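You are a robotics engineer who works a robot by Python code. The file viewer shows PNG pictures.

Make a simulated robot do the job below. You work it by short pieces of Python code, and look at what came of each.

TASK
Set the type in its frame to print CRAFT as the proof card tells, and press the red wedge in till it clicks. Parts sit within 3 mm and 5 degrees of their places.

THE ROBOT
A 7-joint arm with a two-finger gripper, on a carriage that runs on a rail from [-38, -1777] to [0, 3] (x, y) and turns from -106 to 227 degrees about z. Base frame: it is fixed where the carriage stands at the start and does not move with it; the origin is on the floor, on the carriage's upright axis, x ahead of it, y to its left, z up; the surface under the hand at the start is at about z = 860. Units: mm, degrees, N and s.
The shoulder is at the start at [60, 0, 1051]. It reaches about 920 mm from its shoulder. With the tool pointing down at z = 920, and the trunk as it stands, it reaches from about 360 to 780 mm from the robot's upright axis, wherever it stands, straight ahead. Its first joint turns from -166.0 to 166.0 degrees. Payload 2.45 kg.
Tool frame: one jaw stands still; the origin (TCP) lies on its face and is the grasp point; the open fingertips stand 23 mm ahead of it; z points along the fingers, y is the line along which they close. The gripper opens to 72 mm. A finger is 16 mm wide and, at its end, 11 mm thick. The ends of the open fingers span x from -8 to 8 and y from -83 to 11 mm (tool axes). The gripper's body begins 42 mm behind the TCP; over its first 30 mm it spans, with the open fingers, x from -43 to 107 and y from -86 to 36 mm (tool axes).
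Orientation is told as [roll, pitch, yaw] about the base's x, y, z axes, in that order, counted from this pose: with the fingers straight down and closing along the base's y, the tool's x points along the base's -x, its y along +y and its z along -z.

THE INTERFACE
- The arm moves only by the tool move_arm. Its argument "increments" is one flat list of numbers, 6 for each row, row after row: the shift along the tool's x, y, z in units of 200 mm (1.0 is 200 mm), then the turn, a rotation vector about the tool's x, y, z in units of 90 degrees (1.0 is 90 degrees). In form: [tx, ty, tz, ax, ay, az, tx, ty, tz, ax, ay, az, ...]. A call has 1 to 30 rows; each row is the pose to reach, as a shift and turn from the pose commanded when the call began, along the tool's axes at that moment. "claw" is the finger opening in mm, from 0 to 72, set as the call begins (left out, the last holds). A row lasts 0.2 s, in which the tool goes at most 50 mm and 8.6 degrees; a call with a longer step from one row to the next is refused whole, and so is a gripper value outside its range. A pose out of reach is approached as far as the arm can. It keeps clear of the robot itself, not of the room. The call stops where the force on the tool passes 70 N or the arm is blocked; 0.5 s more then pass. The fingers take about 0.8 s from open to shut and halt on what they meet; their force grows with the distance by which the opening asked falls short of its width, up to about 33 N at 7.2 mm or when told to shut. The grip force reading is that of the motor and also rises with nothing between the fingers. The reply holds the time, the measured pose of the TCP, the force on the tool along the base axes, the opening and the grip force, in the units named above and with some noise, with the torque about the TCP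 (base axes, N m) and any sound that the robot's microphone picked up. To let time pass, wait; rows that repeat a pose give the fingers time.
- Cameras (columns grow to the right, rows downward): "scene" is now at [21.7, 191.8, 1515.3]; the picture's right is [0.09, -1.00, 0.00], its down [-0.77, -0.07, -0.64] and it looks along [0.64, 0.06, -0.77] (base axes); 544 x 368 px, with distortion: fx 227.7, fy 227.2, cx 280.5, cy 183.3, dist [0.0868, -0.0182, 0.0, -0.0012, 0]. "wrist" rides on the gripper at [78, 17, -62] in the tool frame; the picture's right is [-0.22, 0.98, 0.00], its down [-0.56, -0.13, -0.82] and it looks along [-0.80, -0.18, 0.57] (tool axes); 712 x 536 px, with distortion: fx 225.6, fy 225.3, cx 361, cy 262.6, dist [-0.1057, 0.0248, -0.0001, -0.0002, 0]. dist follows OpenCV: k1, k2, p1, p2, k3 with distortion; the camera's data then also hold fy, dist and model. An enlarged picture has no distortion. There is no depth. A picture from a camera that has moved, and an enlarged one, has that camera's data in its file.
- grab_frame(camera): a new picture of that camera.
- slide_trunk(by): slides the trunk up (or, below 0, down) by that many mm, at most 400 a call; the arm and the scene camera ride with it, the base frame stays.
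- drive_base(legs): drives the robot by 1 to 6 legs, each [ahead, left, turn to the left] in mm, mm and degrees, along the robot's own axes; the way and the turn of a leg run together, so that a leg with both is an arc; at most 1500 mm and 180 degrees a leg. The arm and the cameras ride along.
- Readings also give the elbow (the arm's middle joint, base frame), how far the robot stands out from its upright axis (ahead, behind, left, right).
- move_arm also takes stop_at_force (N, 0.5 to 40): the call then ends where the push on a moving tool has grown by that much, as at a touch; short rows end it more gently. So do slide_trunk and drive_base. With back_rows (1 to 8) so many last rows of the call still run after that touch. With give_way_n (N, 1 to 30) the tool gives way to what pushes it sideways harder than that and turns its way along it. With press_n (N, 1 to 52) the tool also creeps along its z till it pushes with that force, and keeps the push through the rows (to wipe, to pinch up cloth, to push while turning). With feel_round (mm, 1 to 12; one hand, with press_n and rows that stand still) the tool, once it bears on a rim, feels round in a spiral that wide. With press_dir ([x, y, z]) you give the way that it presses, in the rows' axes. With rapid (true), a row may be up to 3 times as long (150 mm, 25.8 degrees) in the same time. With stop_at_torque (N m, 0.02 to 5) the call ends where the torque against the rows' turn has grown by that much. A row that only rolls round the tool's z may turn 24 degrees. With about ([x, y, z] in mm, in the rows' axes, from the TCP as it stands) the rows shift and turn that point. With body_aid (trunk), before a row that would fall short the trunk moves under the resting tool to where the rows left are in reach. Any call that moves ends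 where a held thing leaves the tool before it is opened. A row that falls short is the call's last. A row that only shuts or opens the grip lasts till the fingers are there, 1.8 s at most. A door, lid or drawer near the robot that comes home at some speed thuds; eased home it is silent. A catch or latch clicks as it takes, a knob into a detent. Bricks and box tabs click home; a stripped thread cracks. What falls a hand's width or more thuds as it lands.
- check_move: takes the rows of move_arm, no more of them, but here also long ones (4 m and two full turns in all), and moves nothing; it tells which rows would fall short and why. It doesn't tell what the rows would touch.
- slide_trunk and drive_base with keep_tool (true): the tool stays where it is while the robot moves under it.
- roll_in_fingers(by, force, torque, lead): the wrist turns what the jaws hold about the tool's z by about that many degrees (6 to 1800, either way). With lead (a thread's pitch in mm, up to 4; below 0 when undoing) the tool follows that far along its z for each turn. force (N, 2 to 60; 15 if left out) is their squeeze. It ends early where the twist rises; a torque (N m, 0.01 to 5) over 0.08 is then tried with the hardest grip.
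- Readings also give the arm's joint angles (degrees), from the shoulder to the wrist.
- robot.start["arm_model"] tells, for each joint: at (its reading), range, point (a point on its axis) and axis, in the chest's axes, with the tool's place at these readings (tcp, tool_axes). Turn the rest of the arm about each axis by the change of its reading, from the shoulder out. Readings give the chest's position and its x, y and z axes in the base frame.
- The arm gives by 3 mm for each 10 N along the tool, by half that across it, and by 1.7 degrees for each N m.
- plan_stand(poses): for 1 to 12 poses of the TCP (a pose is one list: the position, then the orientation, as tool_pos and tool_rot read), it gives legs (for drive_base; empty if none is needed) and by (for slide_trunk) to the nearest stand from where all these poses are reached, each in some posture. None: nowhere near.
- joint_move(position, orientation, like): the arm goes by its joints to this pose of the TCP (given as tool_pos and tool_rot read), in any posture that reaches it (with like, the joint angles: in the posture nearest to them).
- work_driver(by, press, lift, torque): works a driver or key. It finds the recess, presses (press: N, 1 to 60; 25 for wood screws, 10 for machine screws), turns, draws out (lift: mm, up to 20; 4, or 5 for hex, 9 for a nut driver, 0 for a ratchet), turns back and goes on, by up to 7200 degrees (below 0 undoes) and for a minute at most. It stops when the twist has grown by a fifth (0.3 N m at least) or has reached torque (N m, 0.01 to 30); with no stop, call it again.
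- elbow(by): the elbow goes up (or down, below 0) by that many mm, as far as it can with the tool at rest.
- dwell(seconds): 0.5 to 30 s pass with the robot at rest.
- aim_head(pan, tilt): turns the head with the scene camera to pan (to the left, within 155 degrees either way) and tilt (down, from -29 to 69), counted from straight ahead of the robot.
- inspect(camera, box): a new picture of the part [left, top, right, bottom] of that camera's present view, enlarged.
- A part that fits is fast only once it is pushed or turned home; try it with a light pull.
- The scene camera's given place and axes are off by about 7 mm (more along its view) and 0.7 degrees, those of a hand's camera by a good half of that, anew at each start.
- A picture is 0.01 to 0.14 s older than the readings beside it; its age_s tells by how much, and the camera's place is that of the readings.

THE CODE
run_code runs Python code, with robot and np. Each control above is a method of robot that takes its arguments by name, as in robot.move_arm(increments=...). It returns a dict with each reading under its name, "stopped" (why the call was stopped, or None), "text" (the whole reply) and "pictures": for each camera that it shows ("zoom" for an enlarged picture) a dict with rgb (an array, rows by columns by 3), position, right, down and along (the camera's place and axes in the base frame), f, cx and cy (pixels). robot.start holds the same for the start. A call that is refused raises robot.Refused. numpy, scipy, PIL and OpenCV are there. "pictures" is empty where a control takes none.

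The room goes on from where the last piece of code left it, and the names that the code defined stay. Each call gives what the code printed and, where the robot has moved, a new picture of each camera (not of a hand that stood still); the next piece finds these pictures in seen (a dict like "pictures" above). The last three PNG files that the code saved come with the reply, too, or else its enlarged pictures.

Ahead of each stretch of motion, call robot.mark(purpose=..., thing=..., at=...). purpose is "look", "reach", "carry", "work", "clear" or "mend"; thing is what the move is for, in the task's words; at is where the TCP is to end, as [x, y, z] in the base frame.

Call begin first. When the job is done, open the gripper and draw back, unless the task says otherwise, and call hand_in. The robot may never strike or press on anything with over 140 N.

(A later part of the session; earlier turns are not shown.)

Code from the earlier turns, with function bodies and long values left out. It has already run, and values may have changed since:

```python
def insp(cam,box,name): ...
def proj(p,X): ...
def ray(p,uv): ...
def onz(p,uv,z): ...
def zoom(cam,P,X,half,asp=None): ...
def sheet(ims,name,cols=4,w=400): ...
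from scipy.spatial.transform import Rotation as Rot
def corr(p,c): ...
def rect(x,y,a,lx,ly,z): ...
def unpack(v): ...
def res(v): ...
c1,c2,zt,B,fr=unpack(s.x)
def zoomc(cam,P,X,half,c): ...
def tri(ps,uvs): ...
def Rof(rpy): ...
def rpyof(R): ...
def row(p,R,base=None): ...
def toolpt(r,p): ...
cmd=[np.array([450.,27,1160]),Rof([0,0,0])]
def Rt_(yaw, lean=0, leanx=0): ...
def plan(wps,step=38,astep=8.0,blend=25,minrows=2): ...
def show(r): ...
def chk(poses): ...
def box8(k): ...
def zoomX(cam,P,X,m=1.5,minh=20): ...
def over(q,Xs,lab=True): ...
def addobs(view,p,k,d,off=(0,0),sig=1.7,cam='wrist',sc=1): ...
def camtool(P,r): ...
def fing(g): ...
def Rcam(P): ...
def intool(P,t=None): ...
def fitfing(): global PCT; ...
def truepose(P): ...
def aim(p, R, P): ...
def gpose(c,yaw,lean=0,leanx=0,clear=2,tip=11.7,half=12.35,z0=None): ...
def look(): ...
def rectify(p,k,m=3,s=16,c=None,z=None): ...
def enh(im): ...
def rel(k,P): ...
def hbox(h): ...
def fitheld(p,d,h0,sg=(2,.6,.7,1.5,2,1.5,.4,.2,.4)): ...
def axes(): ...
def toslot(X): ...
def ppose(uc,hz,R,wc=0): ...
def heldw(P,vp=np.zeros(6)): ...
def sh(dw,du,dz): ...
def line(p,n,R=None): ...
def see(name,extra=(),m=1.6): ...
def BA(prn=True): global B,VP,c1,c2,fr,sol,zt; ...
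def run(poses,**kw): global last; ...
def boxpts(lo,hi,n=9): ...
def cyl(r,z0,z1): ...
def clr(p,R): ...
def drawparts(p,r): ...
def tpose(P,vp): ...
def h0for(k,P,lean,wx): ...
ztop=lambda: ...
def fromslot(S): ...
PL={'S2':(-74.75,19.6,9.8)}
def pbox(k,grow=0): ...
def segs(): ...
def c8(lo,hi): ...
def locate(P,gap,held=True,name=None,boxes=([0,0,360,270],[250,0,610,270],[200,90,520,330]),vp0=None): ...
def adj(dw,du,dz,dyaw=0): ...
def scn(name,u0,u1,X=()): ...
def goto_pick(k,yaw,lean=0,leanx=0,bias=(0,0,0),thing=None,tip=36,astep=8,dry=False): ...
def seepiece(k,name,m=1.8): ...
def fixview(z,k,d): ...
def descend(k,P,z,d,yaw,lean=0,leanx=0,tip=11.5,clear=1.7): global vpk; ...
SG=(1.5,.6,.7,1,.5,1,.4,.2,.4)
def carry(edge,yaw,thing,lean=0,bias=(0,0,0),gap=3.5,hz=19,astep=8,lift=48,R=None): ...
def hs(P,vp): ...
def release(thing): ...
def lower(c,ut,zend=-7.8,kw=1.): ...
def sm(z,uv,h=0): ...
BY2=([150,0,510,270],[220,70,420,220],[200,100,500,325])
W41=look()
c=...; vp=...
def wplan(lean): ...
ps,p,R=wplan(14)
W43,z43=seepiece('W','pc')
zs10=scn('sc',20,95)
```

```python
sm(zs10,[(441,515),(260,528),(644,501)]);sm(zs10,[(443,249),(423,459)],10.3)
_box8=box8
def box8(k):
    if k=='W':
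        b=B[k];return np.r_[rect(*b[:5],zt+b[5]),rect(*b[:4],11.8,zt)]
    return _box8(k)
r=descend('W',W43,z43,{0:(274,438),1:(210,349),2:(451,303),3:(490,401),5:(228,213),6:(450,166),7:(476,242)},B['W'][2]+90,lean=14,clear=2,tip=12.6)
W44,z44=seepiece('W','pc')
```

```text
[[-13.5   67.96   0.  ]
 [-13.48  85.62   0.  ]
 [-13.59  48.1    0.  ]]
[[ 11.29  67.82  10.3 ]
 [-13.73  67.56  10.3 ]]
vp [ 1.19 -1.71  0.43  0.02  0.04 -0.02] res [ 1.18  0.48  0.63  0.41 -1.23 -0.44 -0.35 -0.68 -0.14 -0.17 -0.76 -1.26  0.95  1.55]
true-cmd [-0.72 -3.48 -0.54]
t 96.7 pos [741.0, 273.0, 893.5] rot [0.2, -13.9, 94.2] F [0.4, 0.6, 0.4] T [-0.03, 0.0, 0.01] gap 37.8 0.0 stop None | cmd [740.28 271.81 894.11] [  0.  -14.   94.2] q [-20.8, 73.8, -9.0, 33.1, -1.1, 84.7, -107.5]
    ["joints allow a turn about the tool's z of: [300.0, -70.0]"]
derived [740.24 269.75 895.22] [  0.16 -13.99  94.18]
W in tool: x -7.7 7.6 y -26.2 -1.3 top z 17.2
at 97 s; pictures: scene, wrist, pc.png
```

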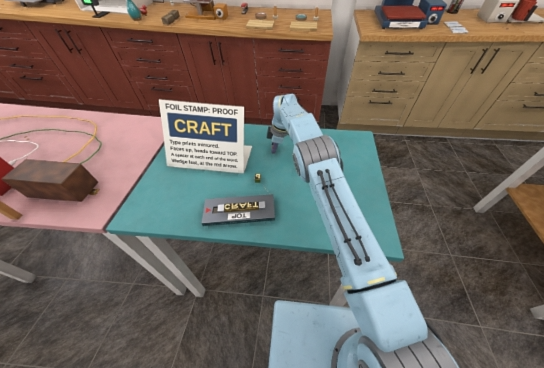

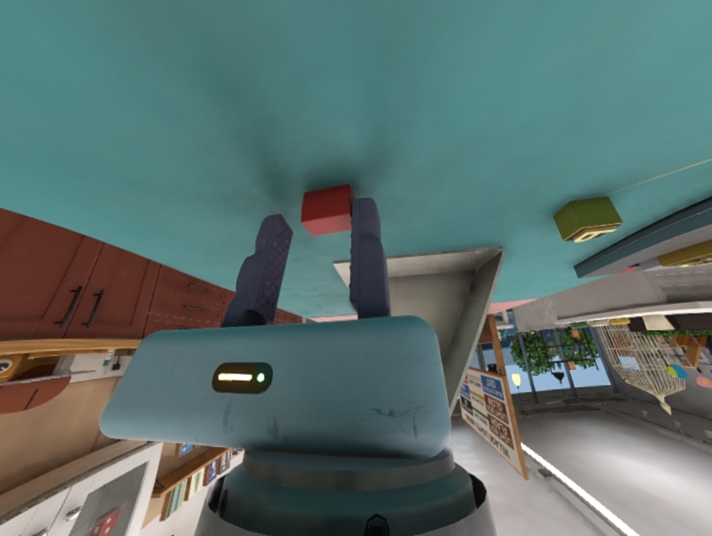

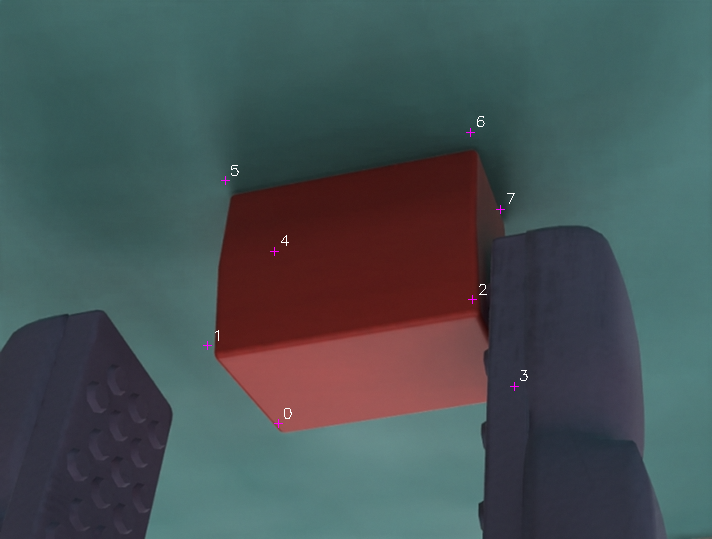

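```python
r=run([(cmd[0],cmd[1])],claw=14)
W45,z45=seepiece('W','pc')
```

```text
t 97.4 pos [741.0, 273.1, 893.4] rot [0.2, -13.9, 94.2] F [0.1, 0.0, -0.3] T [0.0, 0.03, 0.02] gap 24.0 33.3 stop None | cmd [740.28 271.81 894.11] [  0.  -14.   94.2] q [-20.8, 73.8, -9.0, 33.1, -1.1, 84.7, -107.5]
    ['mean force: [0.18, 0.27, 0.28]', "joints allow a turn about the tool's z of: [300.0, -70.0]"]
derived [740.23 269.85 895.13] [  0.17 -13.99  94.17]
W in tool: x -7.6 7.7 y -26.2 -1.3 top z 17.1
at 97 s; pictures: scene, wrist, pc.png
```

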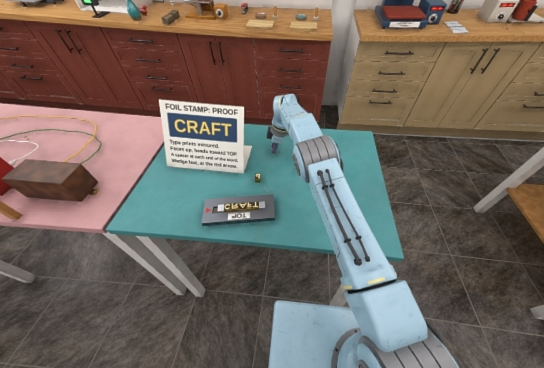

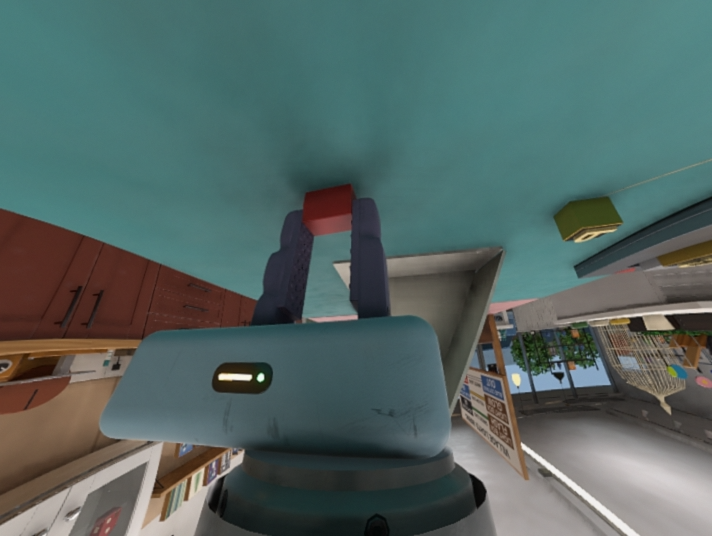

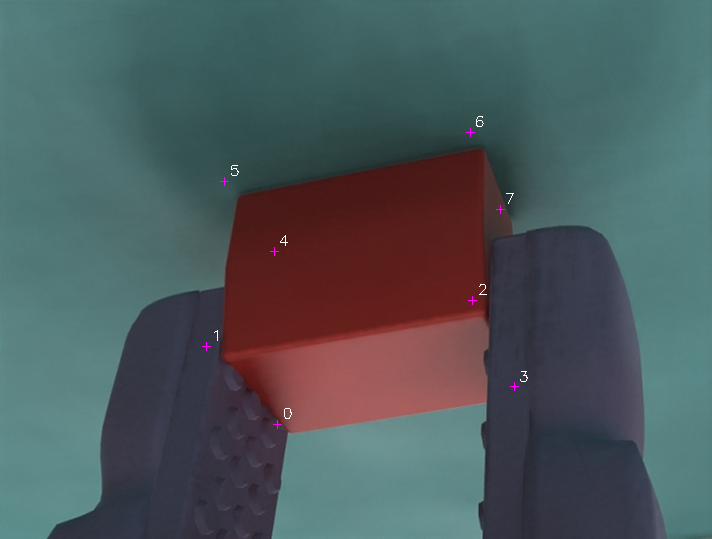

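```python
def hbox(h):
    S=np.array([[-1,-1],[1,-1],[1,1],[-1,1]])
    X=np.r_[np.c_[S*[h[6]/2,h[7]/2],np.full(4,-h[8])],np.c_[S*[h[6]/2-2,h[7]/2],np.zeros(4)]]
    return X@Rot.from_rotvec(h[3:6],degrees=True).as_matrix().T+h[:3]
H=fitheld(z45,{0:(287,434),1:(222,356),2:(486,311),5:(238,195),6:(484,147),7:(512,222)},[3.5,-12.8,35.8,0,14,0,15.7,24.9,19.7],sg=SG)
p,R=ppose(77.3,19,Rt_(fr[2]+90.1,14));p=p-[.3,-3,1]
ps=plan([(cmd[0]+[-3,-3,48],cmd[1]),([550,290,955],R),(p+[0,0,20],R),(p,R)],blend=24)
t=chk(ps);print(len(ps),t,min(min(clr(*x)[0].values()) for x in ps));assert 'every row' in t
robot.mark(purpose='carry',thing='red wedge',at=[float(p[0]),float(p[1]),float(p[2]-22)])
r=run(ps)
BZ=([150,0,510,270],[330,60,570,240],[220,130,460,310])
W46=look();vp=locate(W46,24,name='loc',boxes=BZ,vp0=np.array([1.,0,0,0,0,0]));zs=scn('sc',35,110,[heldw(W46,vp)])
```

```text
held [  3.51 -12.89  35.61   0.19  13.65   0.29  15.59  24.99  19.59] res [ 1.12 -0.5  -0.8   0.12  0.4   0.4   0.02 -0.32 -0.21  0.17 -0.45 -0.01  0.   -0.15 -0.27  0.19 -0.71  0.29 -0.28  0.43 -0.27]
14 every row is in reach 57.7
t 100.7 pos [419.4, 433.0, 932.7] rot [0.0, -14.0, 99.8] F [-0.3, 1.2, -0.2] T [0.01, -0.02, 0.02] gap 24.0 32.7 stop None | cmd [420.84 430.51 929.72] [  0.   -14.    99.92] q [-51.6, 41.5, -7.1, 98.2, 17.4, 40.9, -85.9]
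    ["joints allow a turn about the tool's z of: [340.0, -140.0]"]
derived [419.92 429.53 931.97] [ -0.09 -13.9   99.68]
vp [-0.46  0.71 -0.74  0.05  0.08 -0.05] n 301 med 0.24 true-cmd [-0.58 -1.45  3.09]
HELD bottom centre [-0.53 78.86 21.1 ] u 72.98 84.73 top centre [-0.61 78.78 40.69] yaw -0.38
at 101 s; pictures: scene, wrist, loc.png, sc.png
```

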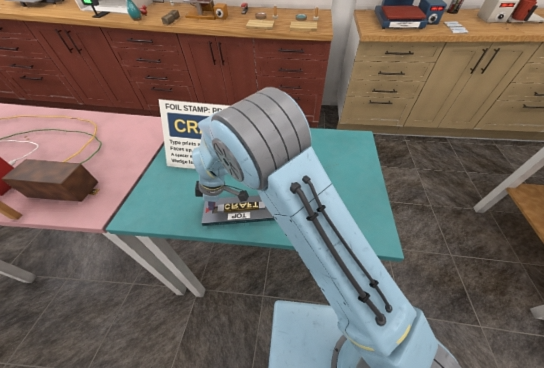

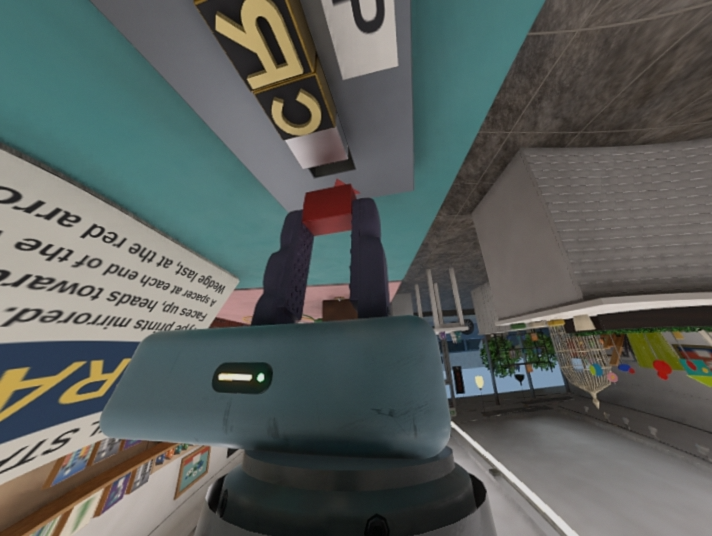

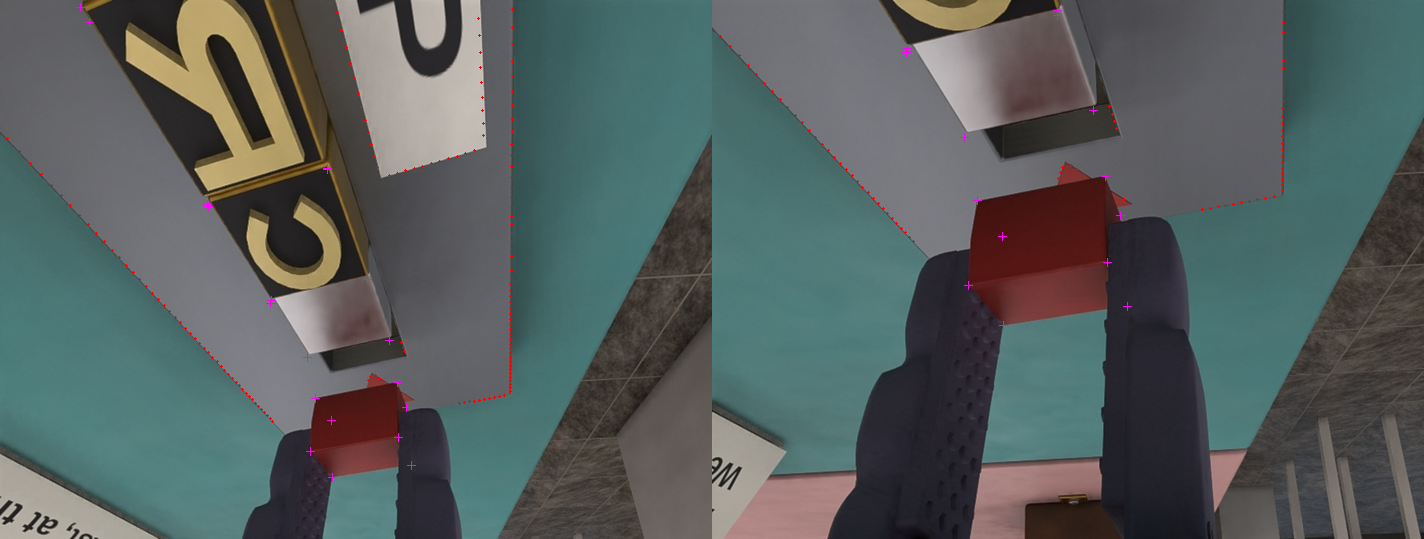

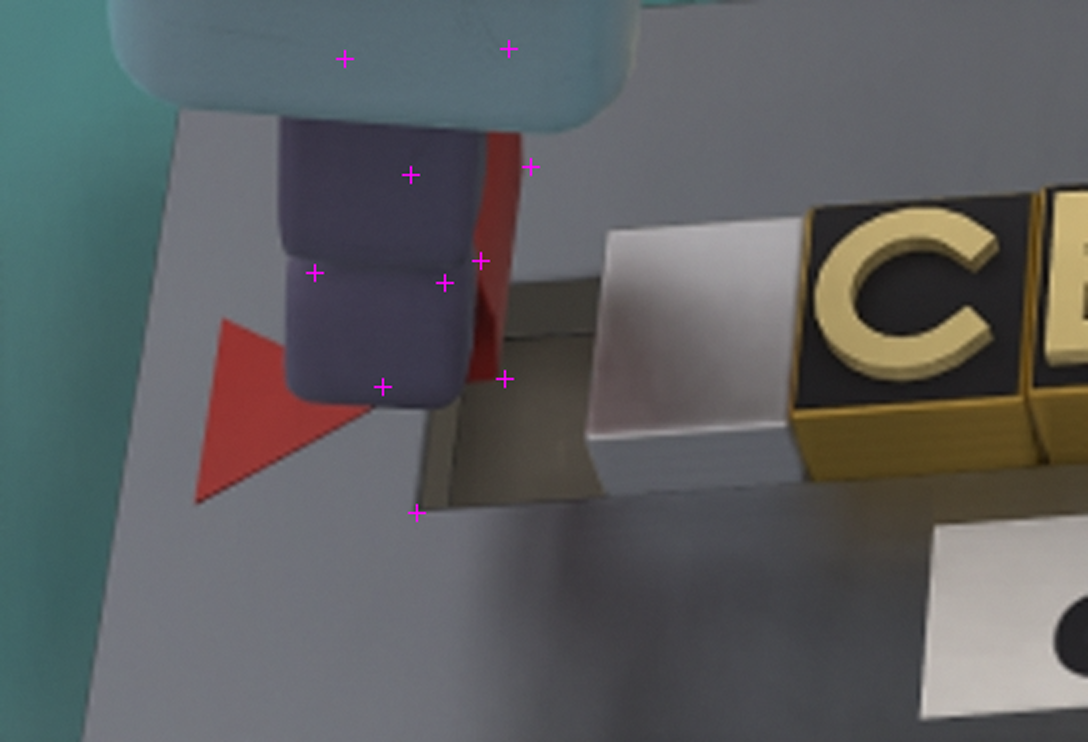

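```python
r=run([adj(.1,-.8,-4,.1),adj(.3,-1.6,-11,.2),adj(.3,-1.8,-16.5,.2)])
W47=look();vp=locate(W47,24,name='loc',boxes=BZ,vp0=vp);c=hs(W47,vp);zs=scn('sc',35,110,[heldw(W47,vp)])
```

```text
t 101.9 pos [420.6, 430.2, 912.7] rot [0.0, -13.9, 100.0] F [-0.2, -0.1, -0.9] T [-0.01, -0.06, 0.02] gap 24.0 32.3 stop None | cmd [421.47 428.75 913.22] [  0.   -14.   100.12] q [-50.4, 43.1, -5.8, 98.8, 18.6, 38.4, -86.7]
    ["joints allow a turn about the tool's z of: [340.0, -140.0]"]
derived [422.53 427.6  914.47] [  0.02 -13.86  99.98]
vp [ 0.59 -0.5  -0.98  0.05  0.    0.  ] n 303 med 0.31 true-cmd [ 0.41 -2.25  1.08]
HELD bottom centre [ 0.53 76.08  2.56] u 70.25 81.9 top centre [ 0.49 76.02 22.15] yaw -0.14
at 102 s; pictures: scene, wrist, loc.png, sc.png
```

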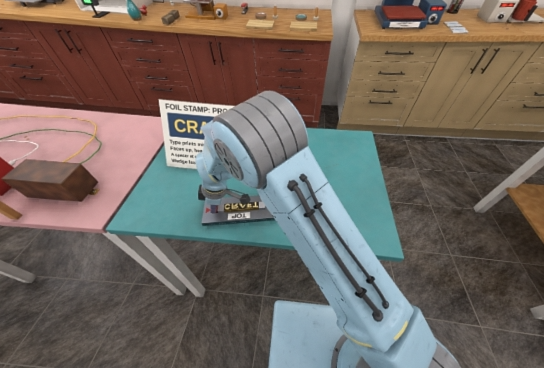

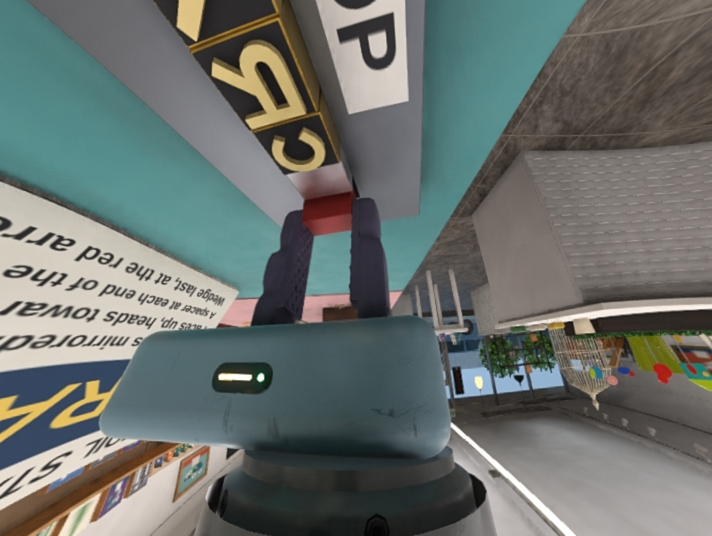

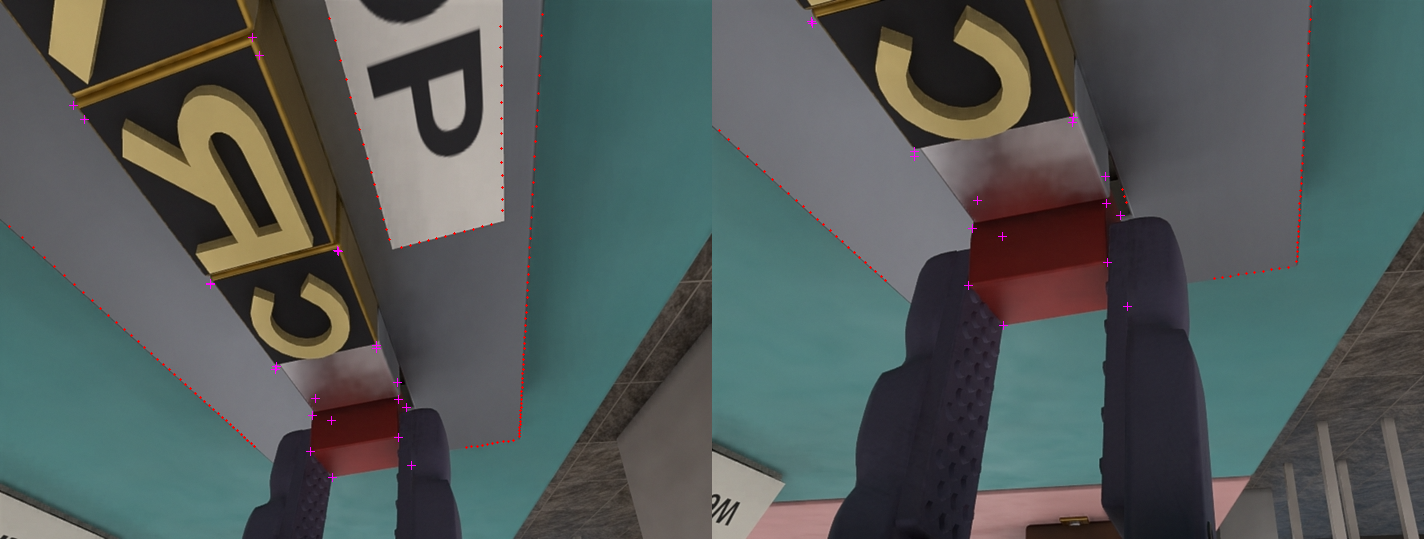

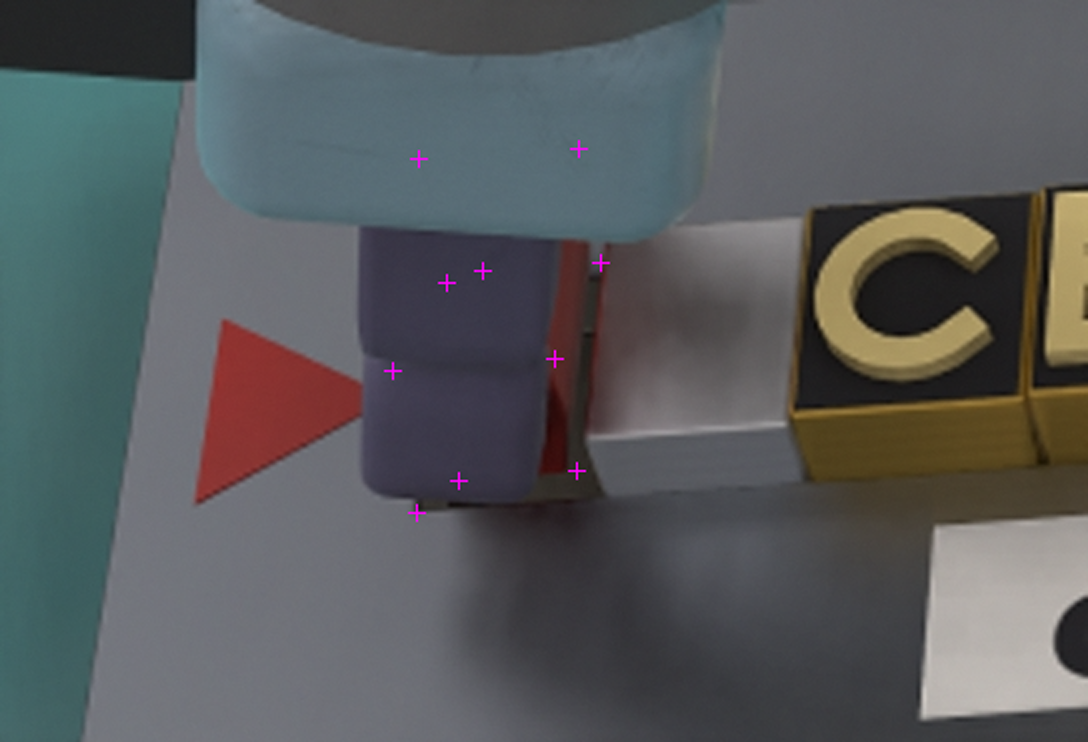

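```python
r=run([adj(-.5,0,-.6),adj(-.5,0,-3.5),adj(-.5,0,-7),adj(-.5,0,-10.5)],stop_at_force=5)
W48=look();vp=locate(W48,24,name='loc',boxes=BZ,vp0=vp);c=hs(W48,vp);zs=scn('sc',35,110,[heldw(W48,vp)])
```

```text
t 103.1 pos [420.8, 430.5, 912.7] rot [0.0, -13.8, 100.3] F [-0.1, -0.2, 1.1] T [0.04, -0.03, -0.01] gap 24.0 33.2 stop stopped in row 4: the force on the tool changed by as much as was asked; the commanded pose now lies on the row's line, as far along as the tool got | cmd [420.98 428.66 906.22] [  0.   -14.   100.12] q [-50.1, 43.2, -5.5, 98.8, 18.4, 38.1, -86.8]
    ["joints allow a turn about the tool's z of: [340.0, -140.0]", "stopped in row 4: the force on the tool changed by as much as was asked; the commanded pose now lies on the row's line, as far along as the tool got"]
derived [423.17 427.07 914.01] [ -0.02 -13.94 100.17]
vp [ 0.6  -1.26 -0.79  0.1   0.06 -0.01] n 303 med 0.45 true-cmd [ 1.39 -2.83  6.78]
HELD bottom centre [ 0.89 75.42  1.26] u 69.61 81.24 top centre [ 0.84 75.35 20.85] yaw 0.1
at 103 s; pictures: scene, wrist, loc.png, sc.png
```

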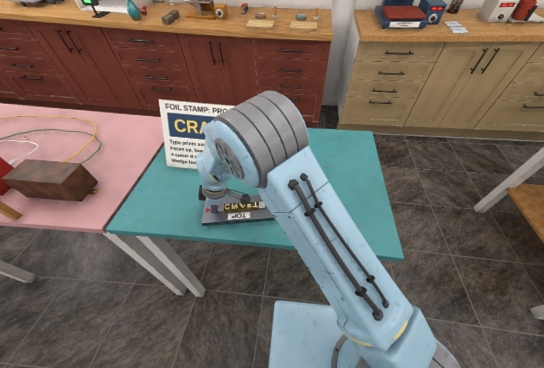

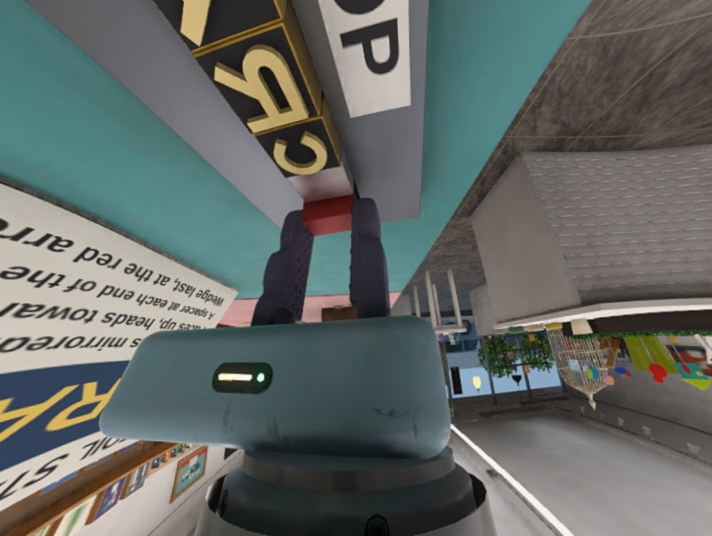

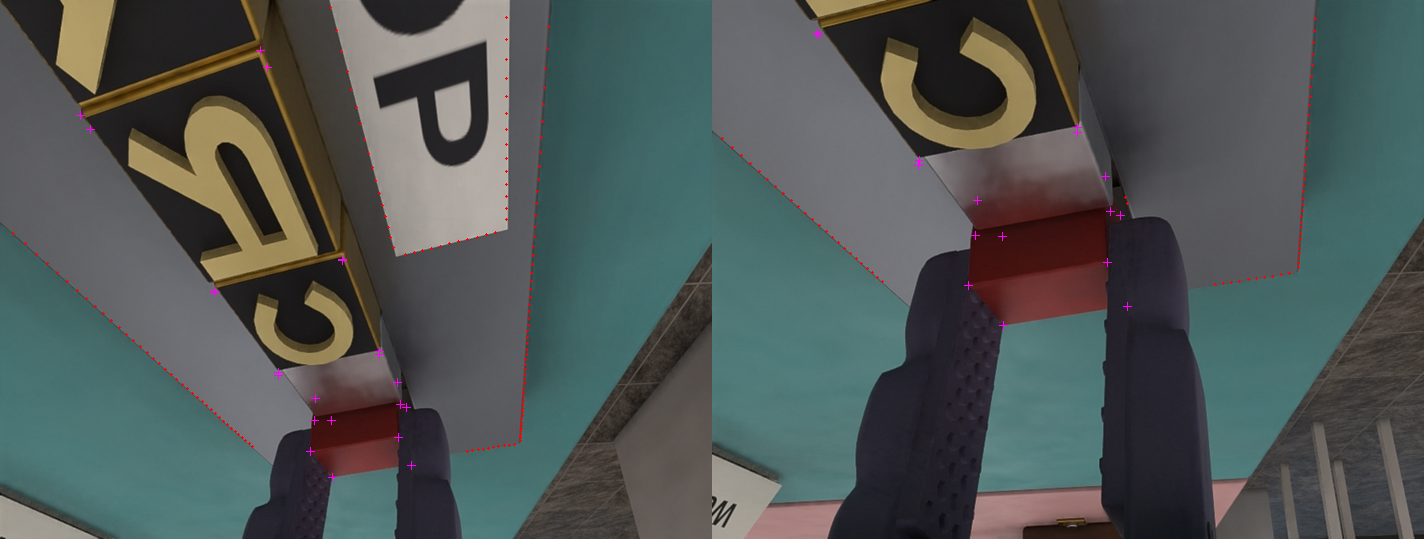

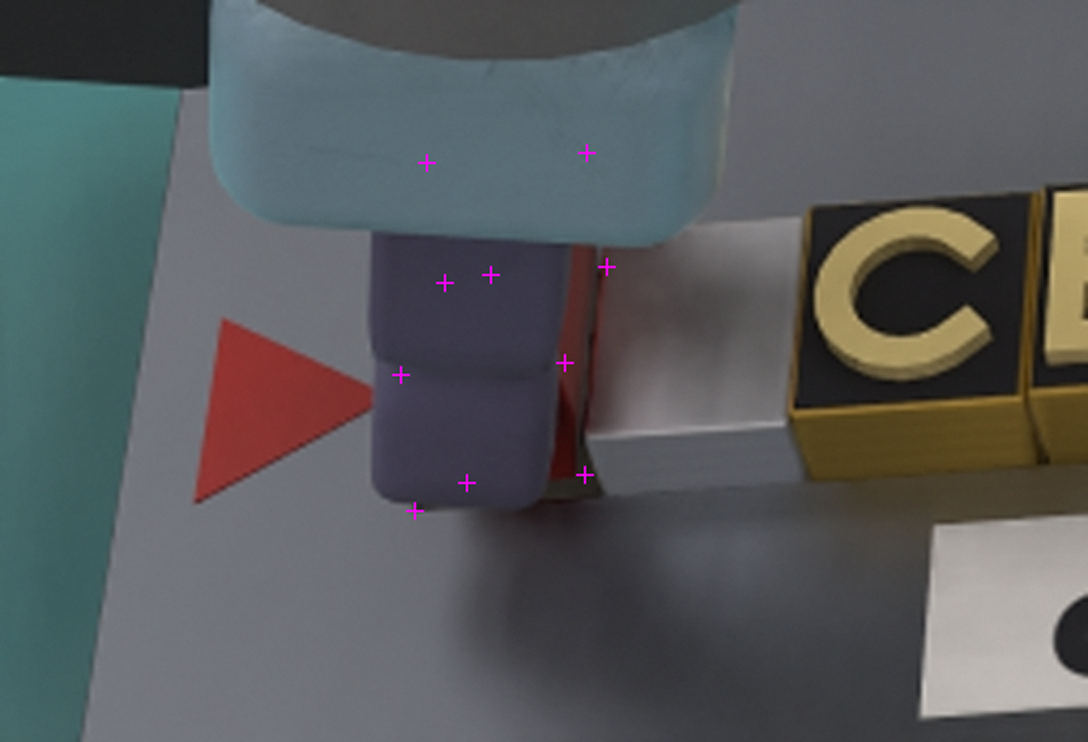

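```python
cmd[0][2]=912.2
r=run([adj(-.9,.3,.8),adj(-.9,.3,-2.3),adj(-.9,.3,-5.5),adj(-.9,.3,-9)],stop_at_force=5)
W49=look();vp=locate(W49,24,name='loc',boxes=BZ,vp0=vp);c=hs(W49,vp);zs=scn('sc',35,110,[heldw(W49,vp)])
```

```text
t 104.3 pos [420.1, 431.1, 904.0] rot [0.1, -13.8, 100.3] F [-0.2, 0.9, 2.6] T [0.08, 0.02, 0.03] gap 24.0 33.4 stop None | cmd [420.04 428.8  903.2 ] [  0.   -14.   100.12] q [-49.7, 44.0, -4.8, 99.2, 19.1, 36.8, -87.0]
    ["joints allow a turn about the tool's z of: [310.0, -150.0]"]
derived [422.36 426.61 904.09] [  0.07 -13.88 100.12]
vp [ 0.99 -0.28 -0.92  0.05  0.09  0.  ] n 321 med 0.38 true-cmd [ 1.14 -3.13  0.94]
HELD bottom centre [-0.37 75.45 -7.62] u 69.64 81.26 top centre [-0.38 75.38 11.97] yaw 0.09
at 104 s; pictures: scene, wrist, loc.png, sc.png
```

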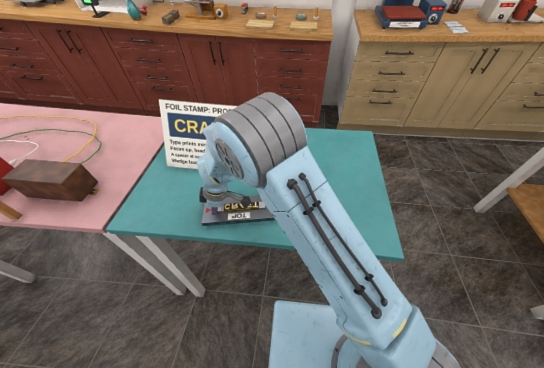

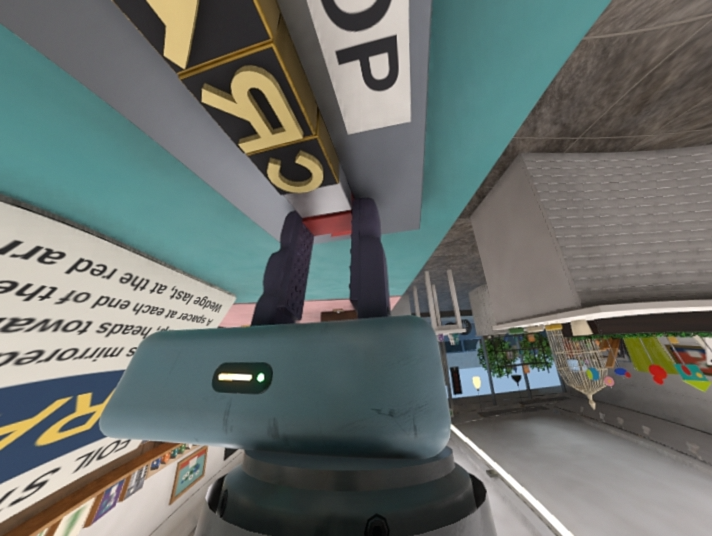

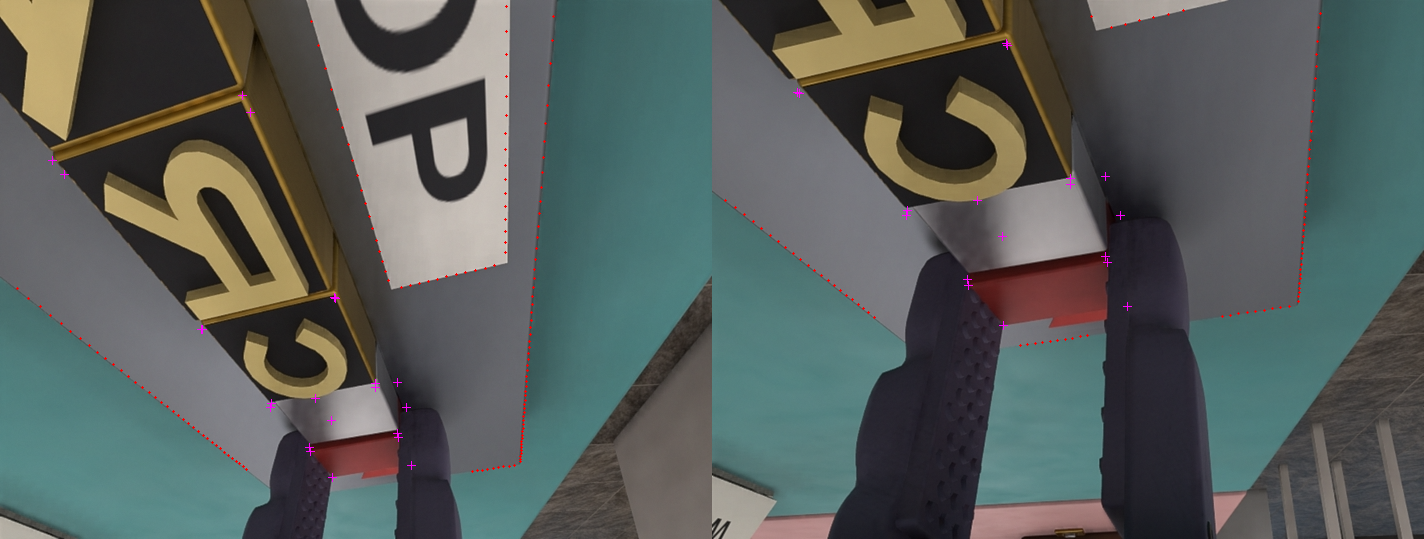

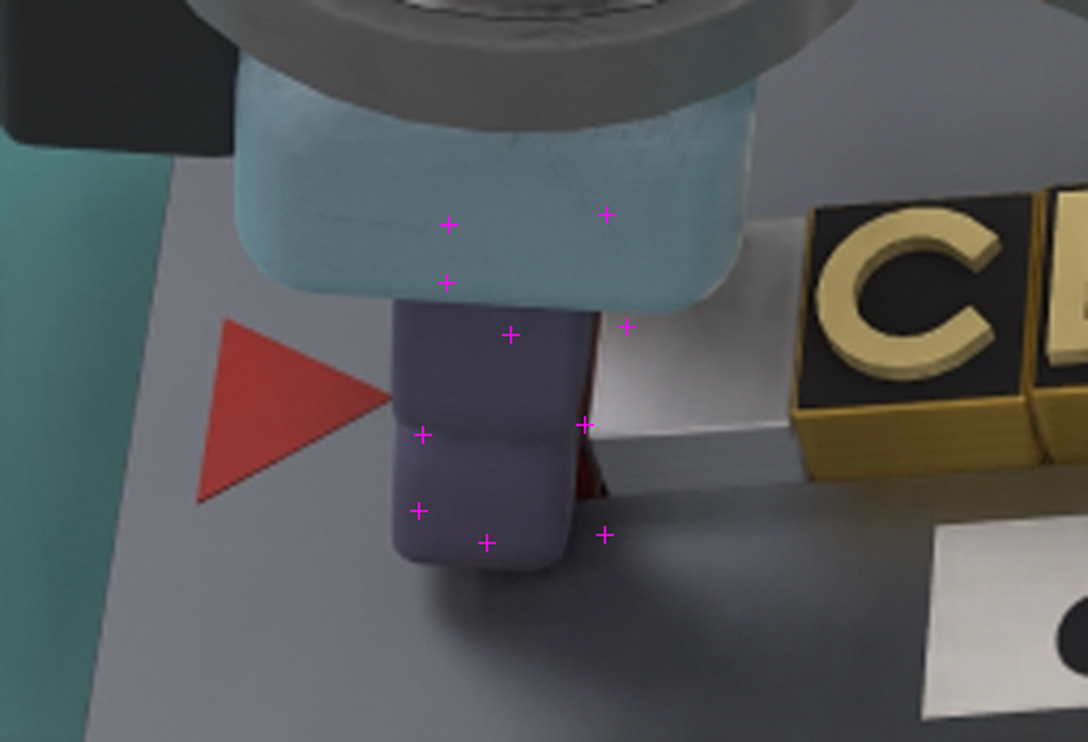

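```python
robot.mark(purpose='work',thing='red wedge',at=[*map(float,cmd[0]-[0,0,1.5])])
pd=[float(x) for x in cmd[1].T@[0,0,-1]]
r=run([adj(0,.4,0)]*6,press_n=20,press_dir=pd)
print(r['text'])
W50=look();vp=locate(W50,24,name='loc',boxes=BZ,vp0=vp);c=hs(W50,vp);zs=scn('sc',35,110,[heldw(W50,vp)])
```

```text
t 105.6 pos [419.7, 430.2, 902.9] rot [-0.2, -14.2, 100.4] F [-1.5, 2.3, 20.3] T [0.02, 0.05, 0.0] gap 24.0 32.9 stop None | cmd [419.97 429.2  903.2 ] [  0.   -14.   100.12] q [-49.5, 44.2, -4.4, 99.2, 19.3, 36.2, -87.0]
    ['mean force: [-1.35, 2.05, 18.5]', "joints allow a turn about the tool's z of: [310.0, -150.0]"]
clock: 105.6
tool_pos: [419.7, 430.2, 902.9]
tool_rot: [-0.2, -14.2, 100.4]
force: [-1.5, 2.3, 20.3]
mean force: [-1.35, 2.05, 18.5]
ft_torque: [0.02, 0.05, 0.0]
finger_gap: 24.0
grip_force: 32.9
joint angles: [-49.5, 44.2, -4.4, 99.2, 19.3, 36.2, -87.0]
elbow: [260.9, 235.5, 1313.2]
joints allow a turn about the tool's z of: [310.0, -150.0]
trunk travel left (down, up): [-533.0, 57.0]
robot x, y, heading: [1.1, 1.8, 0.2]
stands out: [504.0, 228.0, 463.0, 1989.0]
chest position: [-0.9, 0.0, 1049.6]
chest axes: [[1.0, 0.0, 0.0008], [0.0, 1.0, 0.0006], [-0.0008, -0.0006, 1.0]]
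head pan, tilt: [5.1, 50.2]
derived [421.61 426.76 903.02] [ -0.27 -14.16 100.24]
vp [ 0.63 -0.05 -0.65  0.05  0.08  0.02] n 323 med 0.39 true-cmd [ 0.85 -3.07 -0.03]
HELD bottom centre [-0.45 76.15 -8.5 ] u 70.33 81.96 top centre [-0.58 75.98 11.09] yaw 0.1
at 106 s; pictures: scene, wrist, loc.png, sc.png
```

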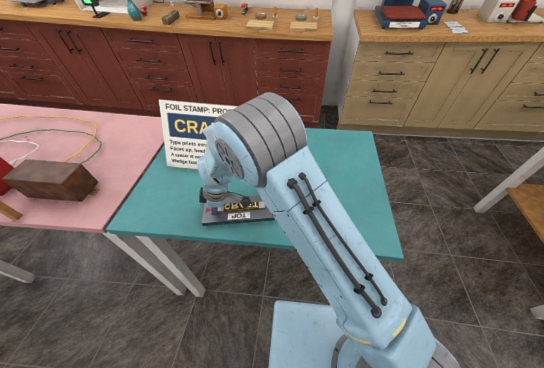

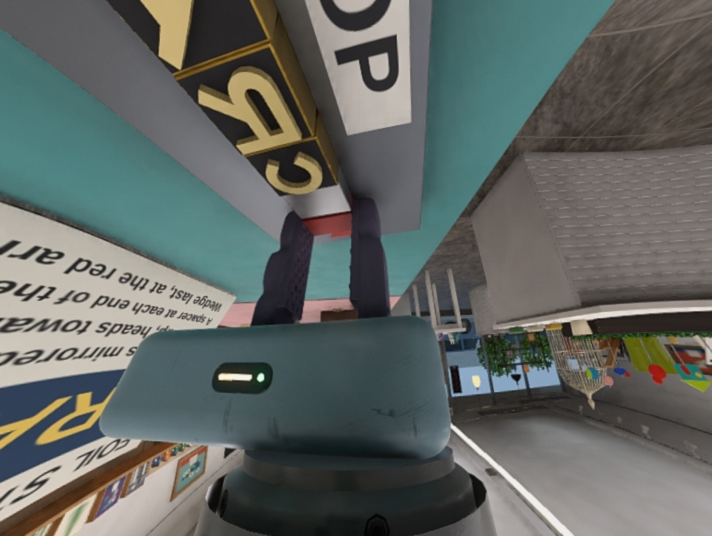

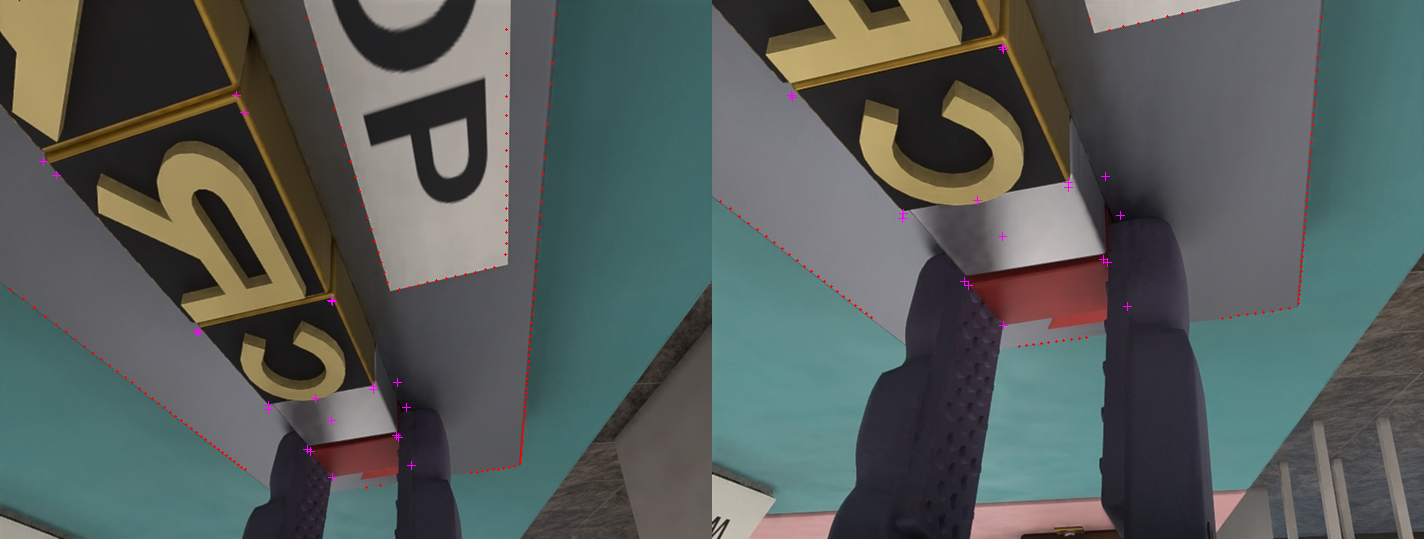

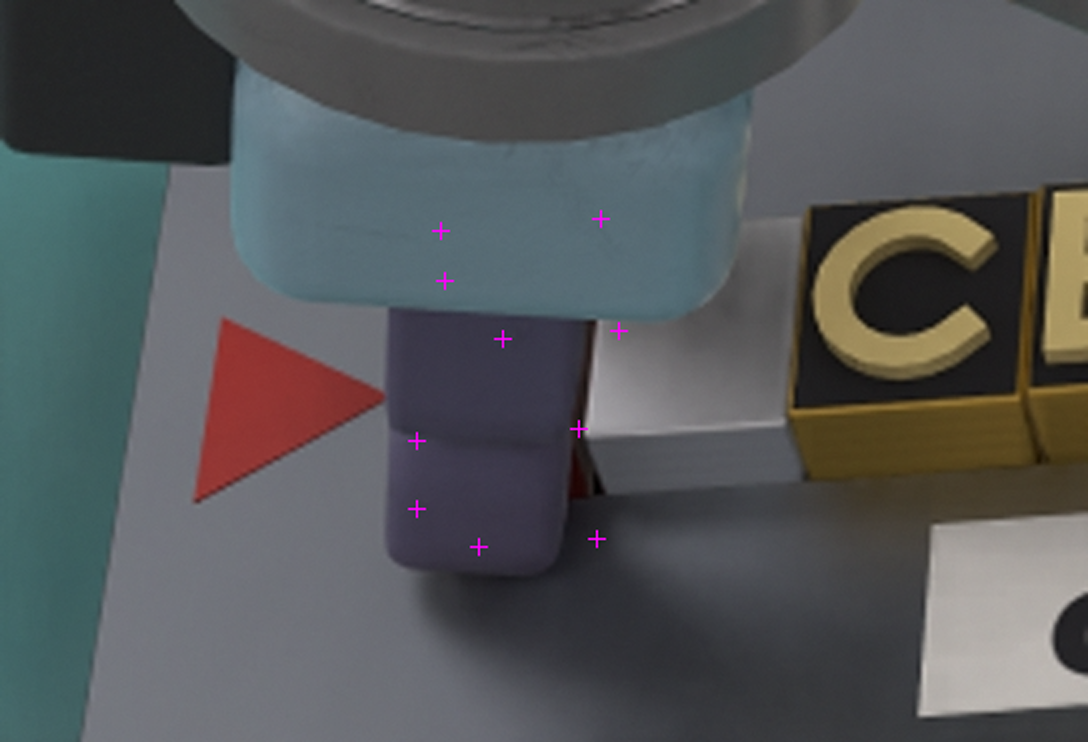

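```python
r=run([(cmd[0],cmd[1])]*5,press_n=35,press_dir=pd)
print(r['text'])
W51=look();vp=locate(W51,24,name='loc',boxes=BZ,vp0=vp);c=hs(W51,vp);zs=scn('sc',35,110,[heldw(W51,vp)])
```

```text
t 106.8 pos [419.6, 430.2, 902.9] rot [-0.3, -14.2, 100.4] F [-2.6, 1.2, 35.3] T [-0.07, 0.13, 0.0] gap 24.0 33.5 stop None | cmd [419.97 429.2  903.2 ] [  0.   -14.   100.12] q [-49.3, 44.2, -4.3, 99.2, 19.4, 36.0, -87.0]
    ['mean force: [-2.27, 1.26, 32.36]', "joints allow a turn about the tool's z of: [310.0, -150.0]"]
clock: 106.8
tool_pos: [419.6, 430.2, 902.9]
tool_rot: [-0.3, -14.2, 100.4]
force: [-2.6, 1.2, 35.3]
mean force: [-2.27, 1.26, 32.36]
ft_torque: [-0.07, 0.13, 0.0]
finger_gap: 24.0
grip_force: 33.5
joint angles: [-49.3, 44.2, -4.3, 99.2, 19.4, 36.0, -87.0]
elbow: [264.8, 234.3, 1314.3]
joints allow a turn about the tool's z of: [310.0, -150.0]
trunk travel left (down, up): [-533.0, 57.0]
robot x, y, heading: [1.1, 1.8, 0.2]
stands out: [503.0, 228.0, 463.0, 1989.0]
chest position: [-1.7, -1.6, 1050.3]
chest axes: [[1.0, 0.0, 0.0014], [0.0, 1.0, 0.0012], [-0.0014, -0.0012, 1.0]]
head pan, tilt: [5.1, 50.2]
derived [420.73 427.83 901.89] [ -0.31 -14.4  100.3 ]
vp [-0.14  0.65 -2.11  0.06  0.03 -0.01] n 321 med 0.4 true-cmd [ 0.84 -3.15 -0.06]
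HELD bottom centre [-0.43 76.2  -8.49] u 70.38 82.02 top centre [-0.58 75.96 11.1 ] yaw 0.12
at 107 s; pictures: scene, wrist, loc.png, sc.png
```

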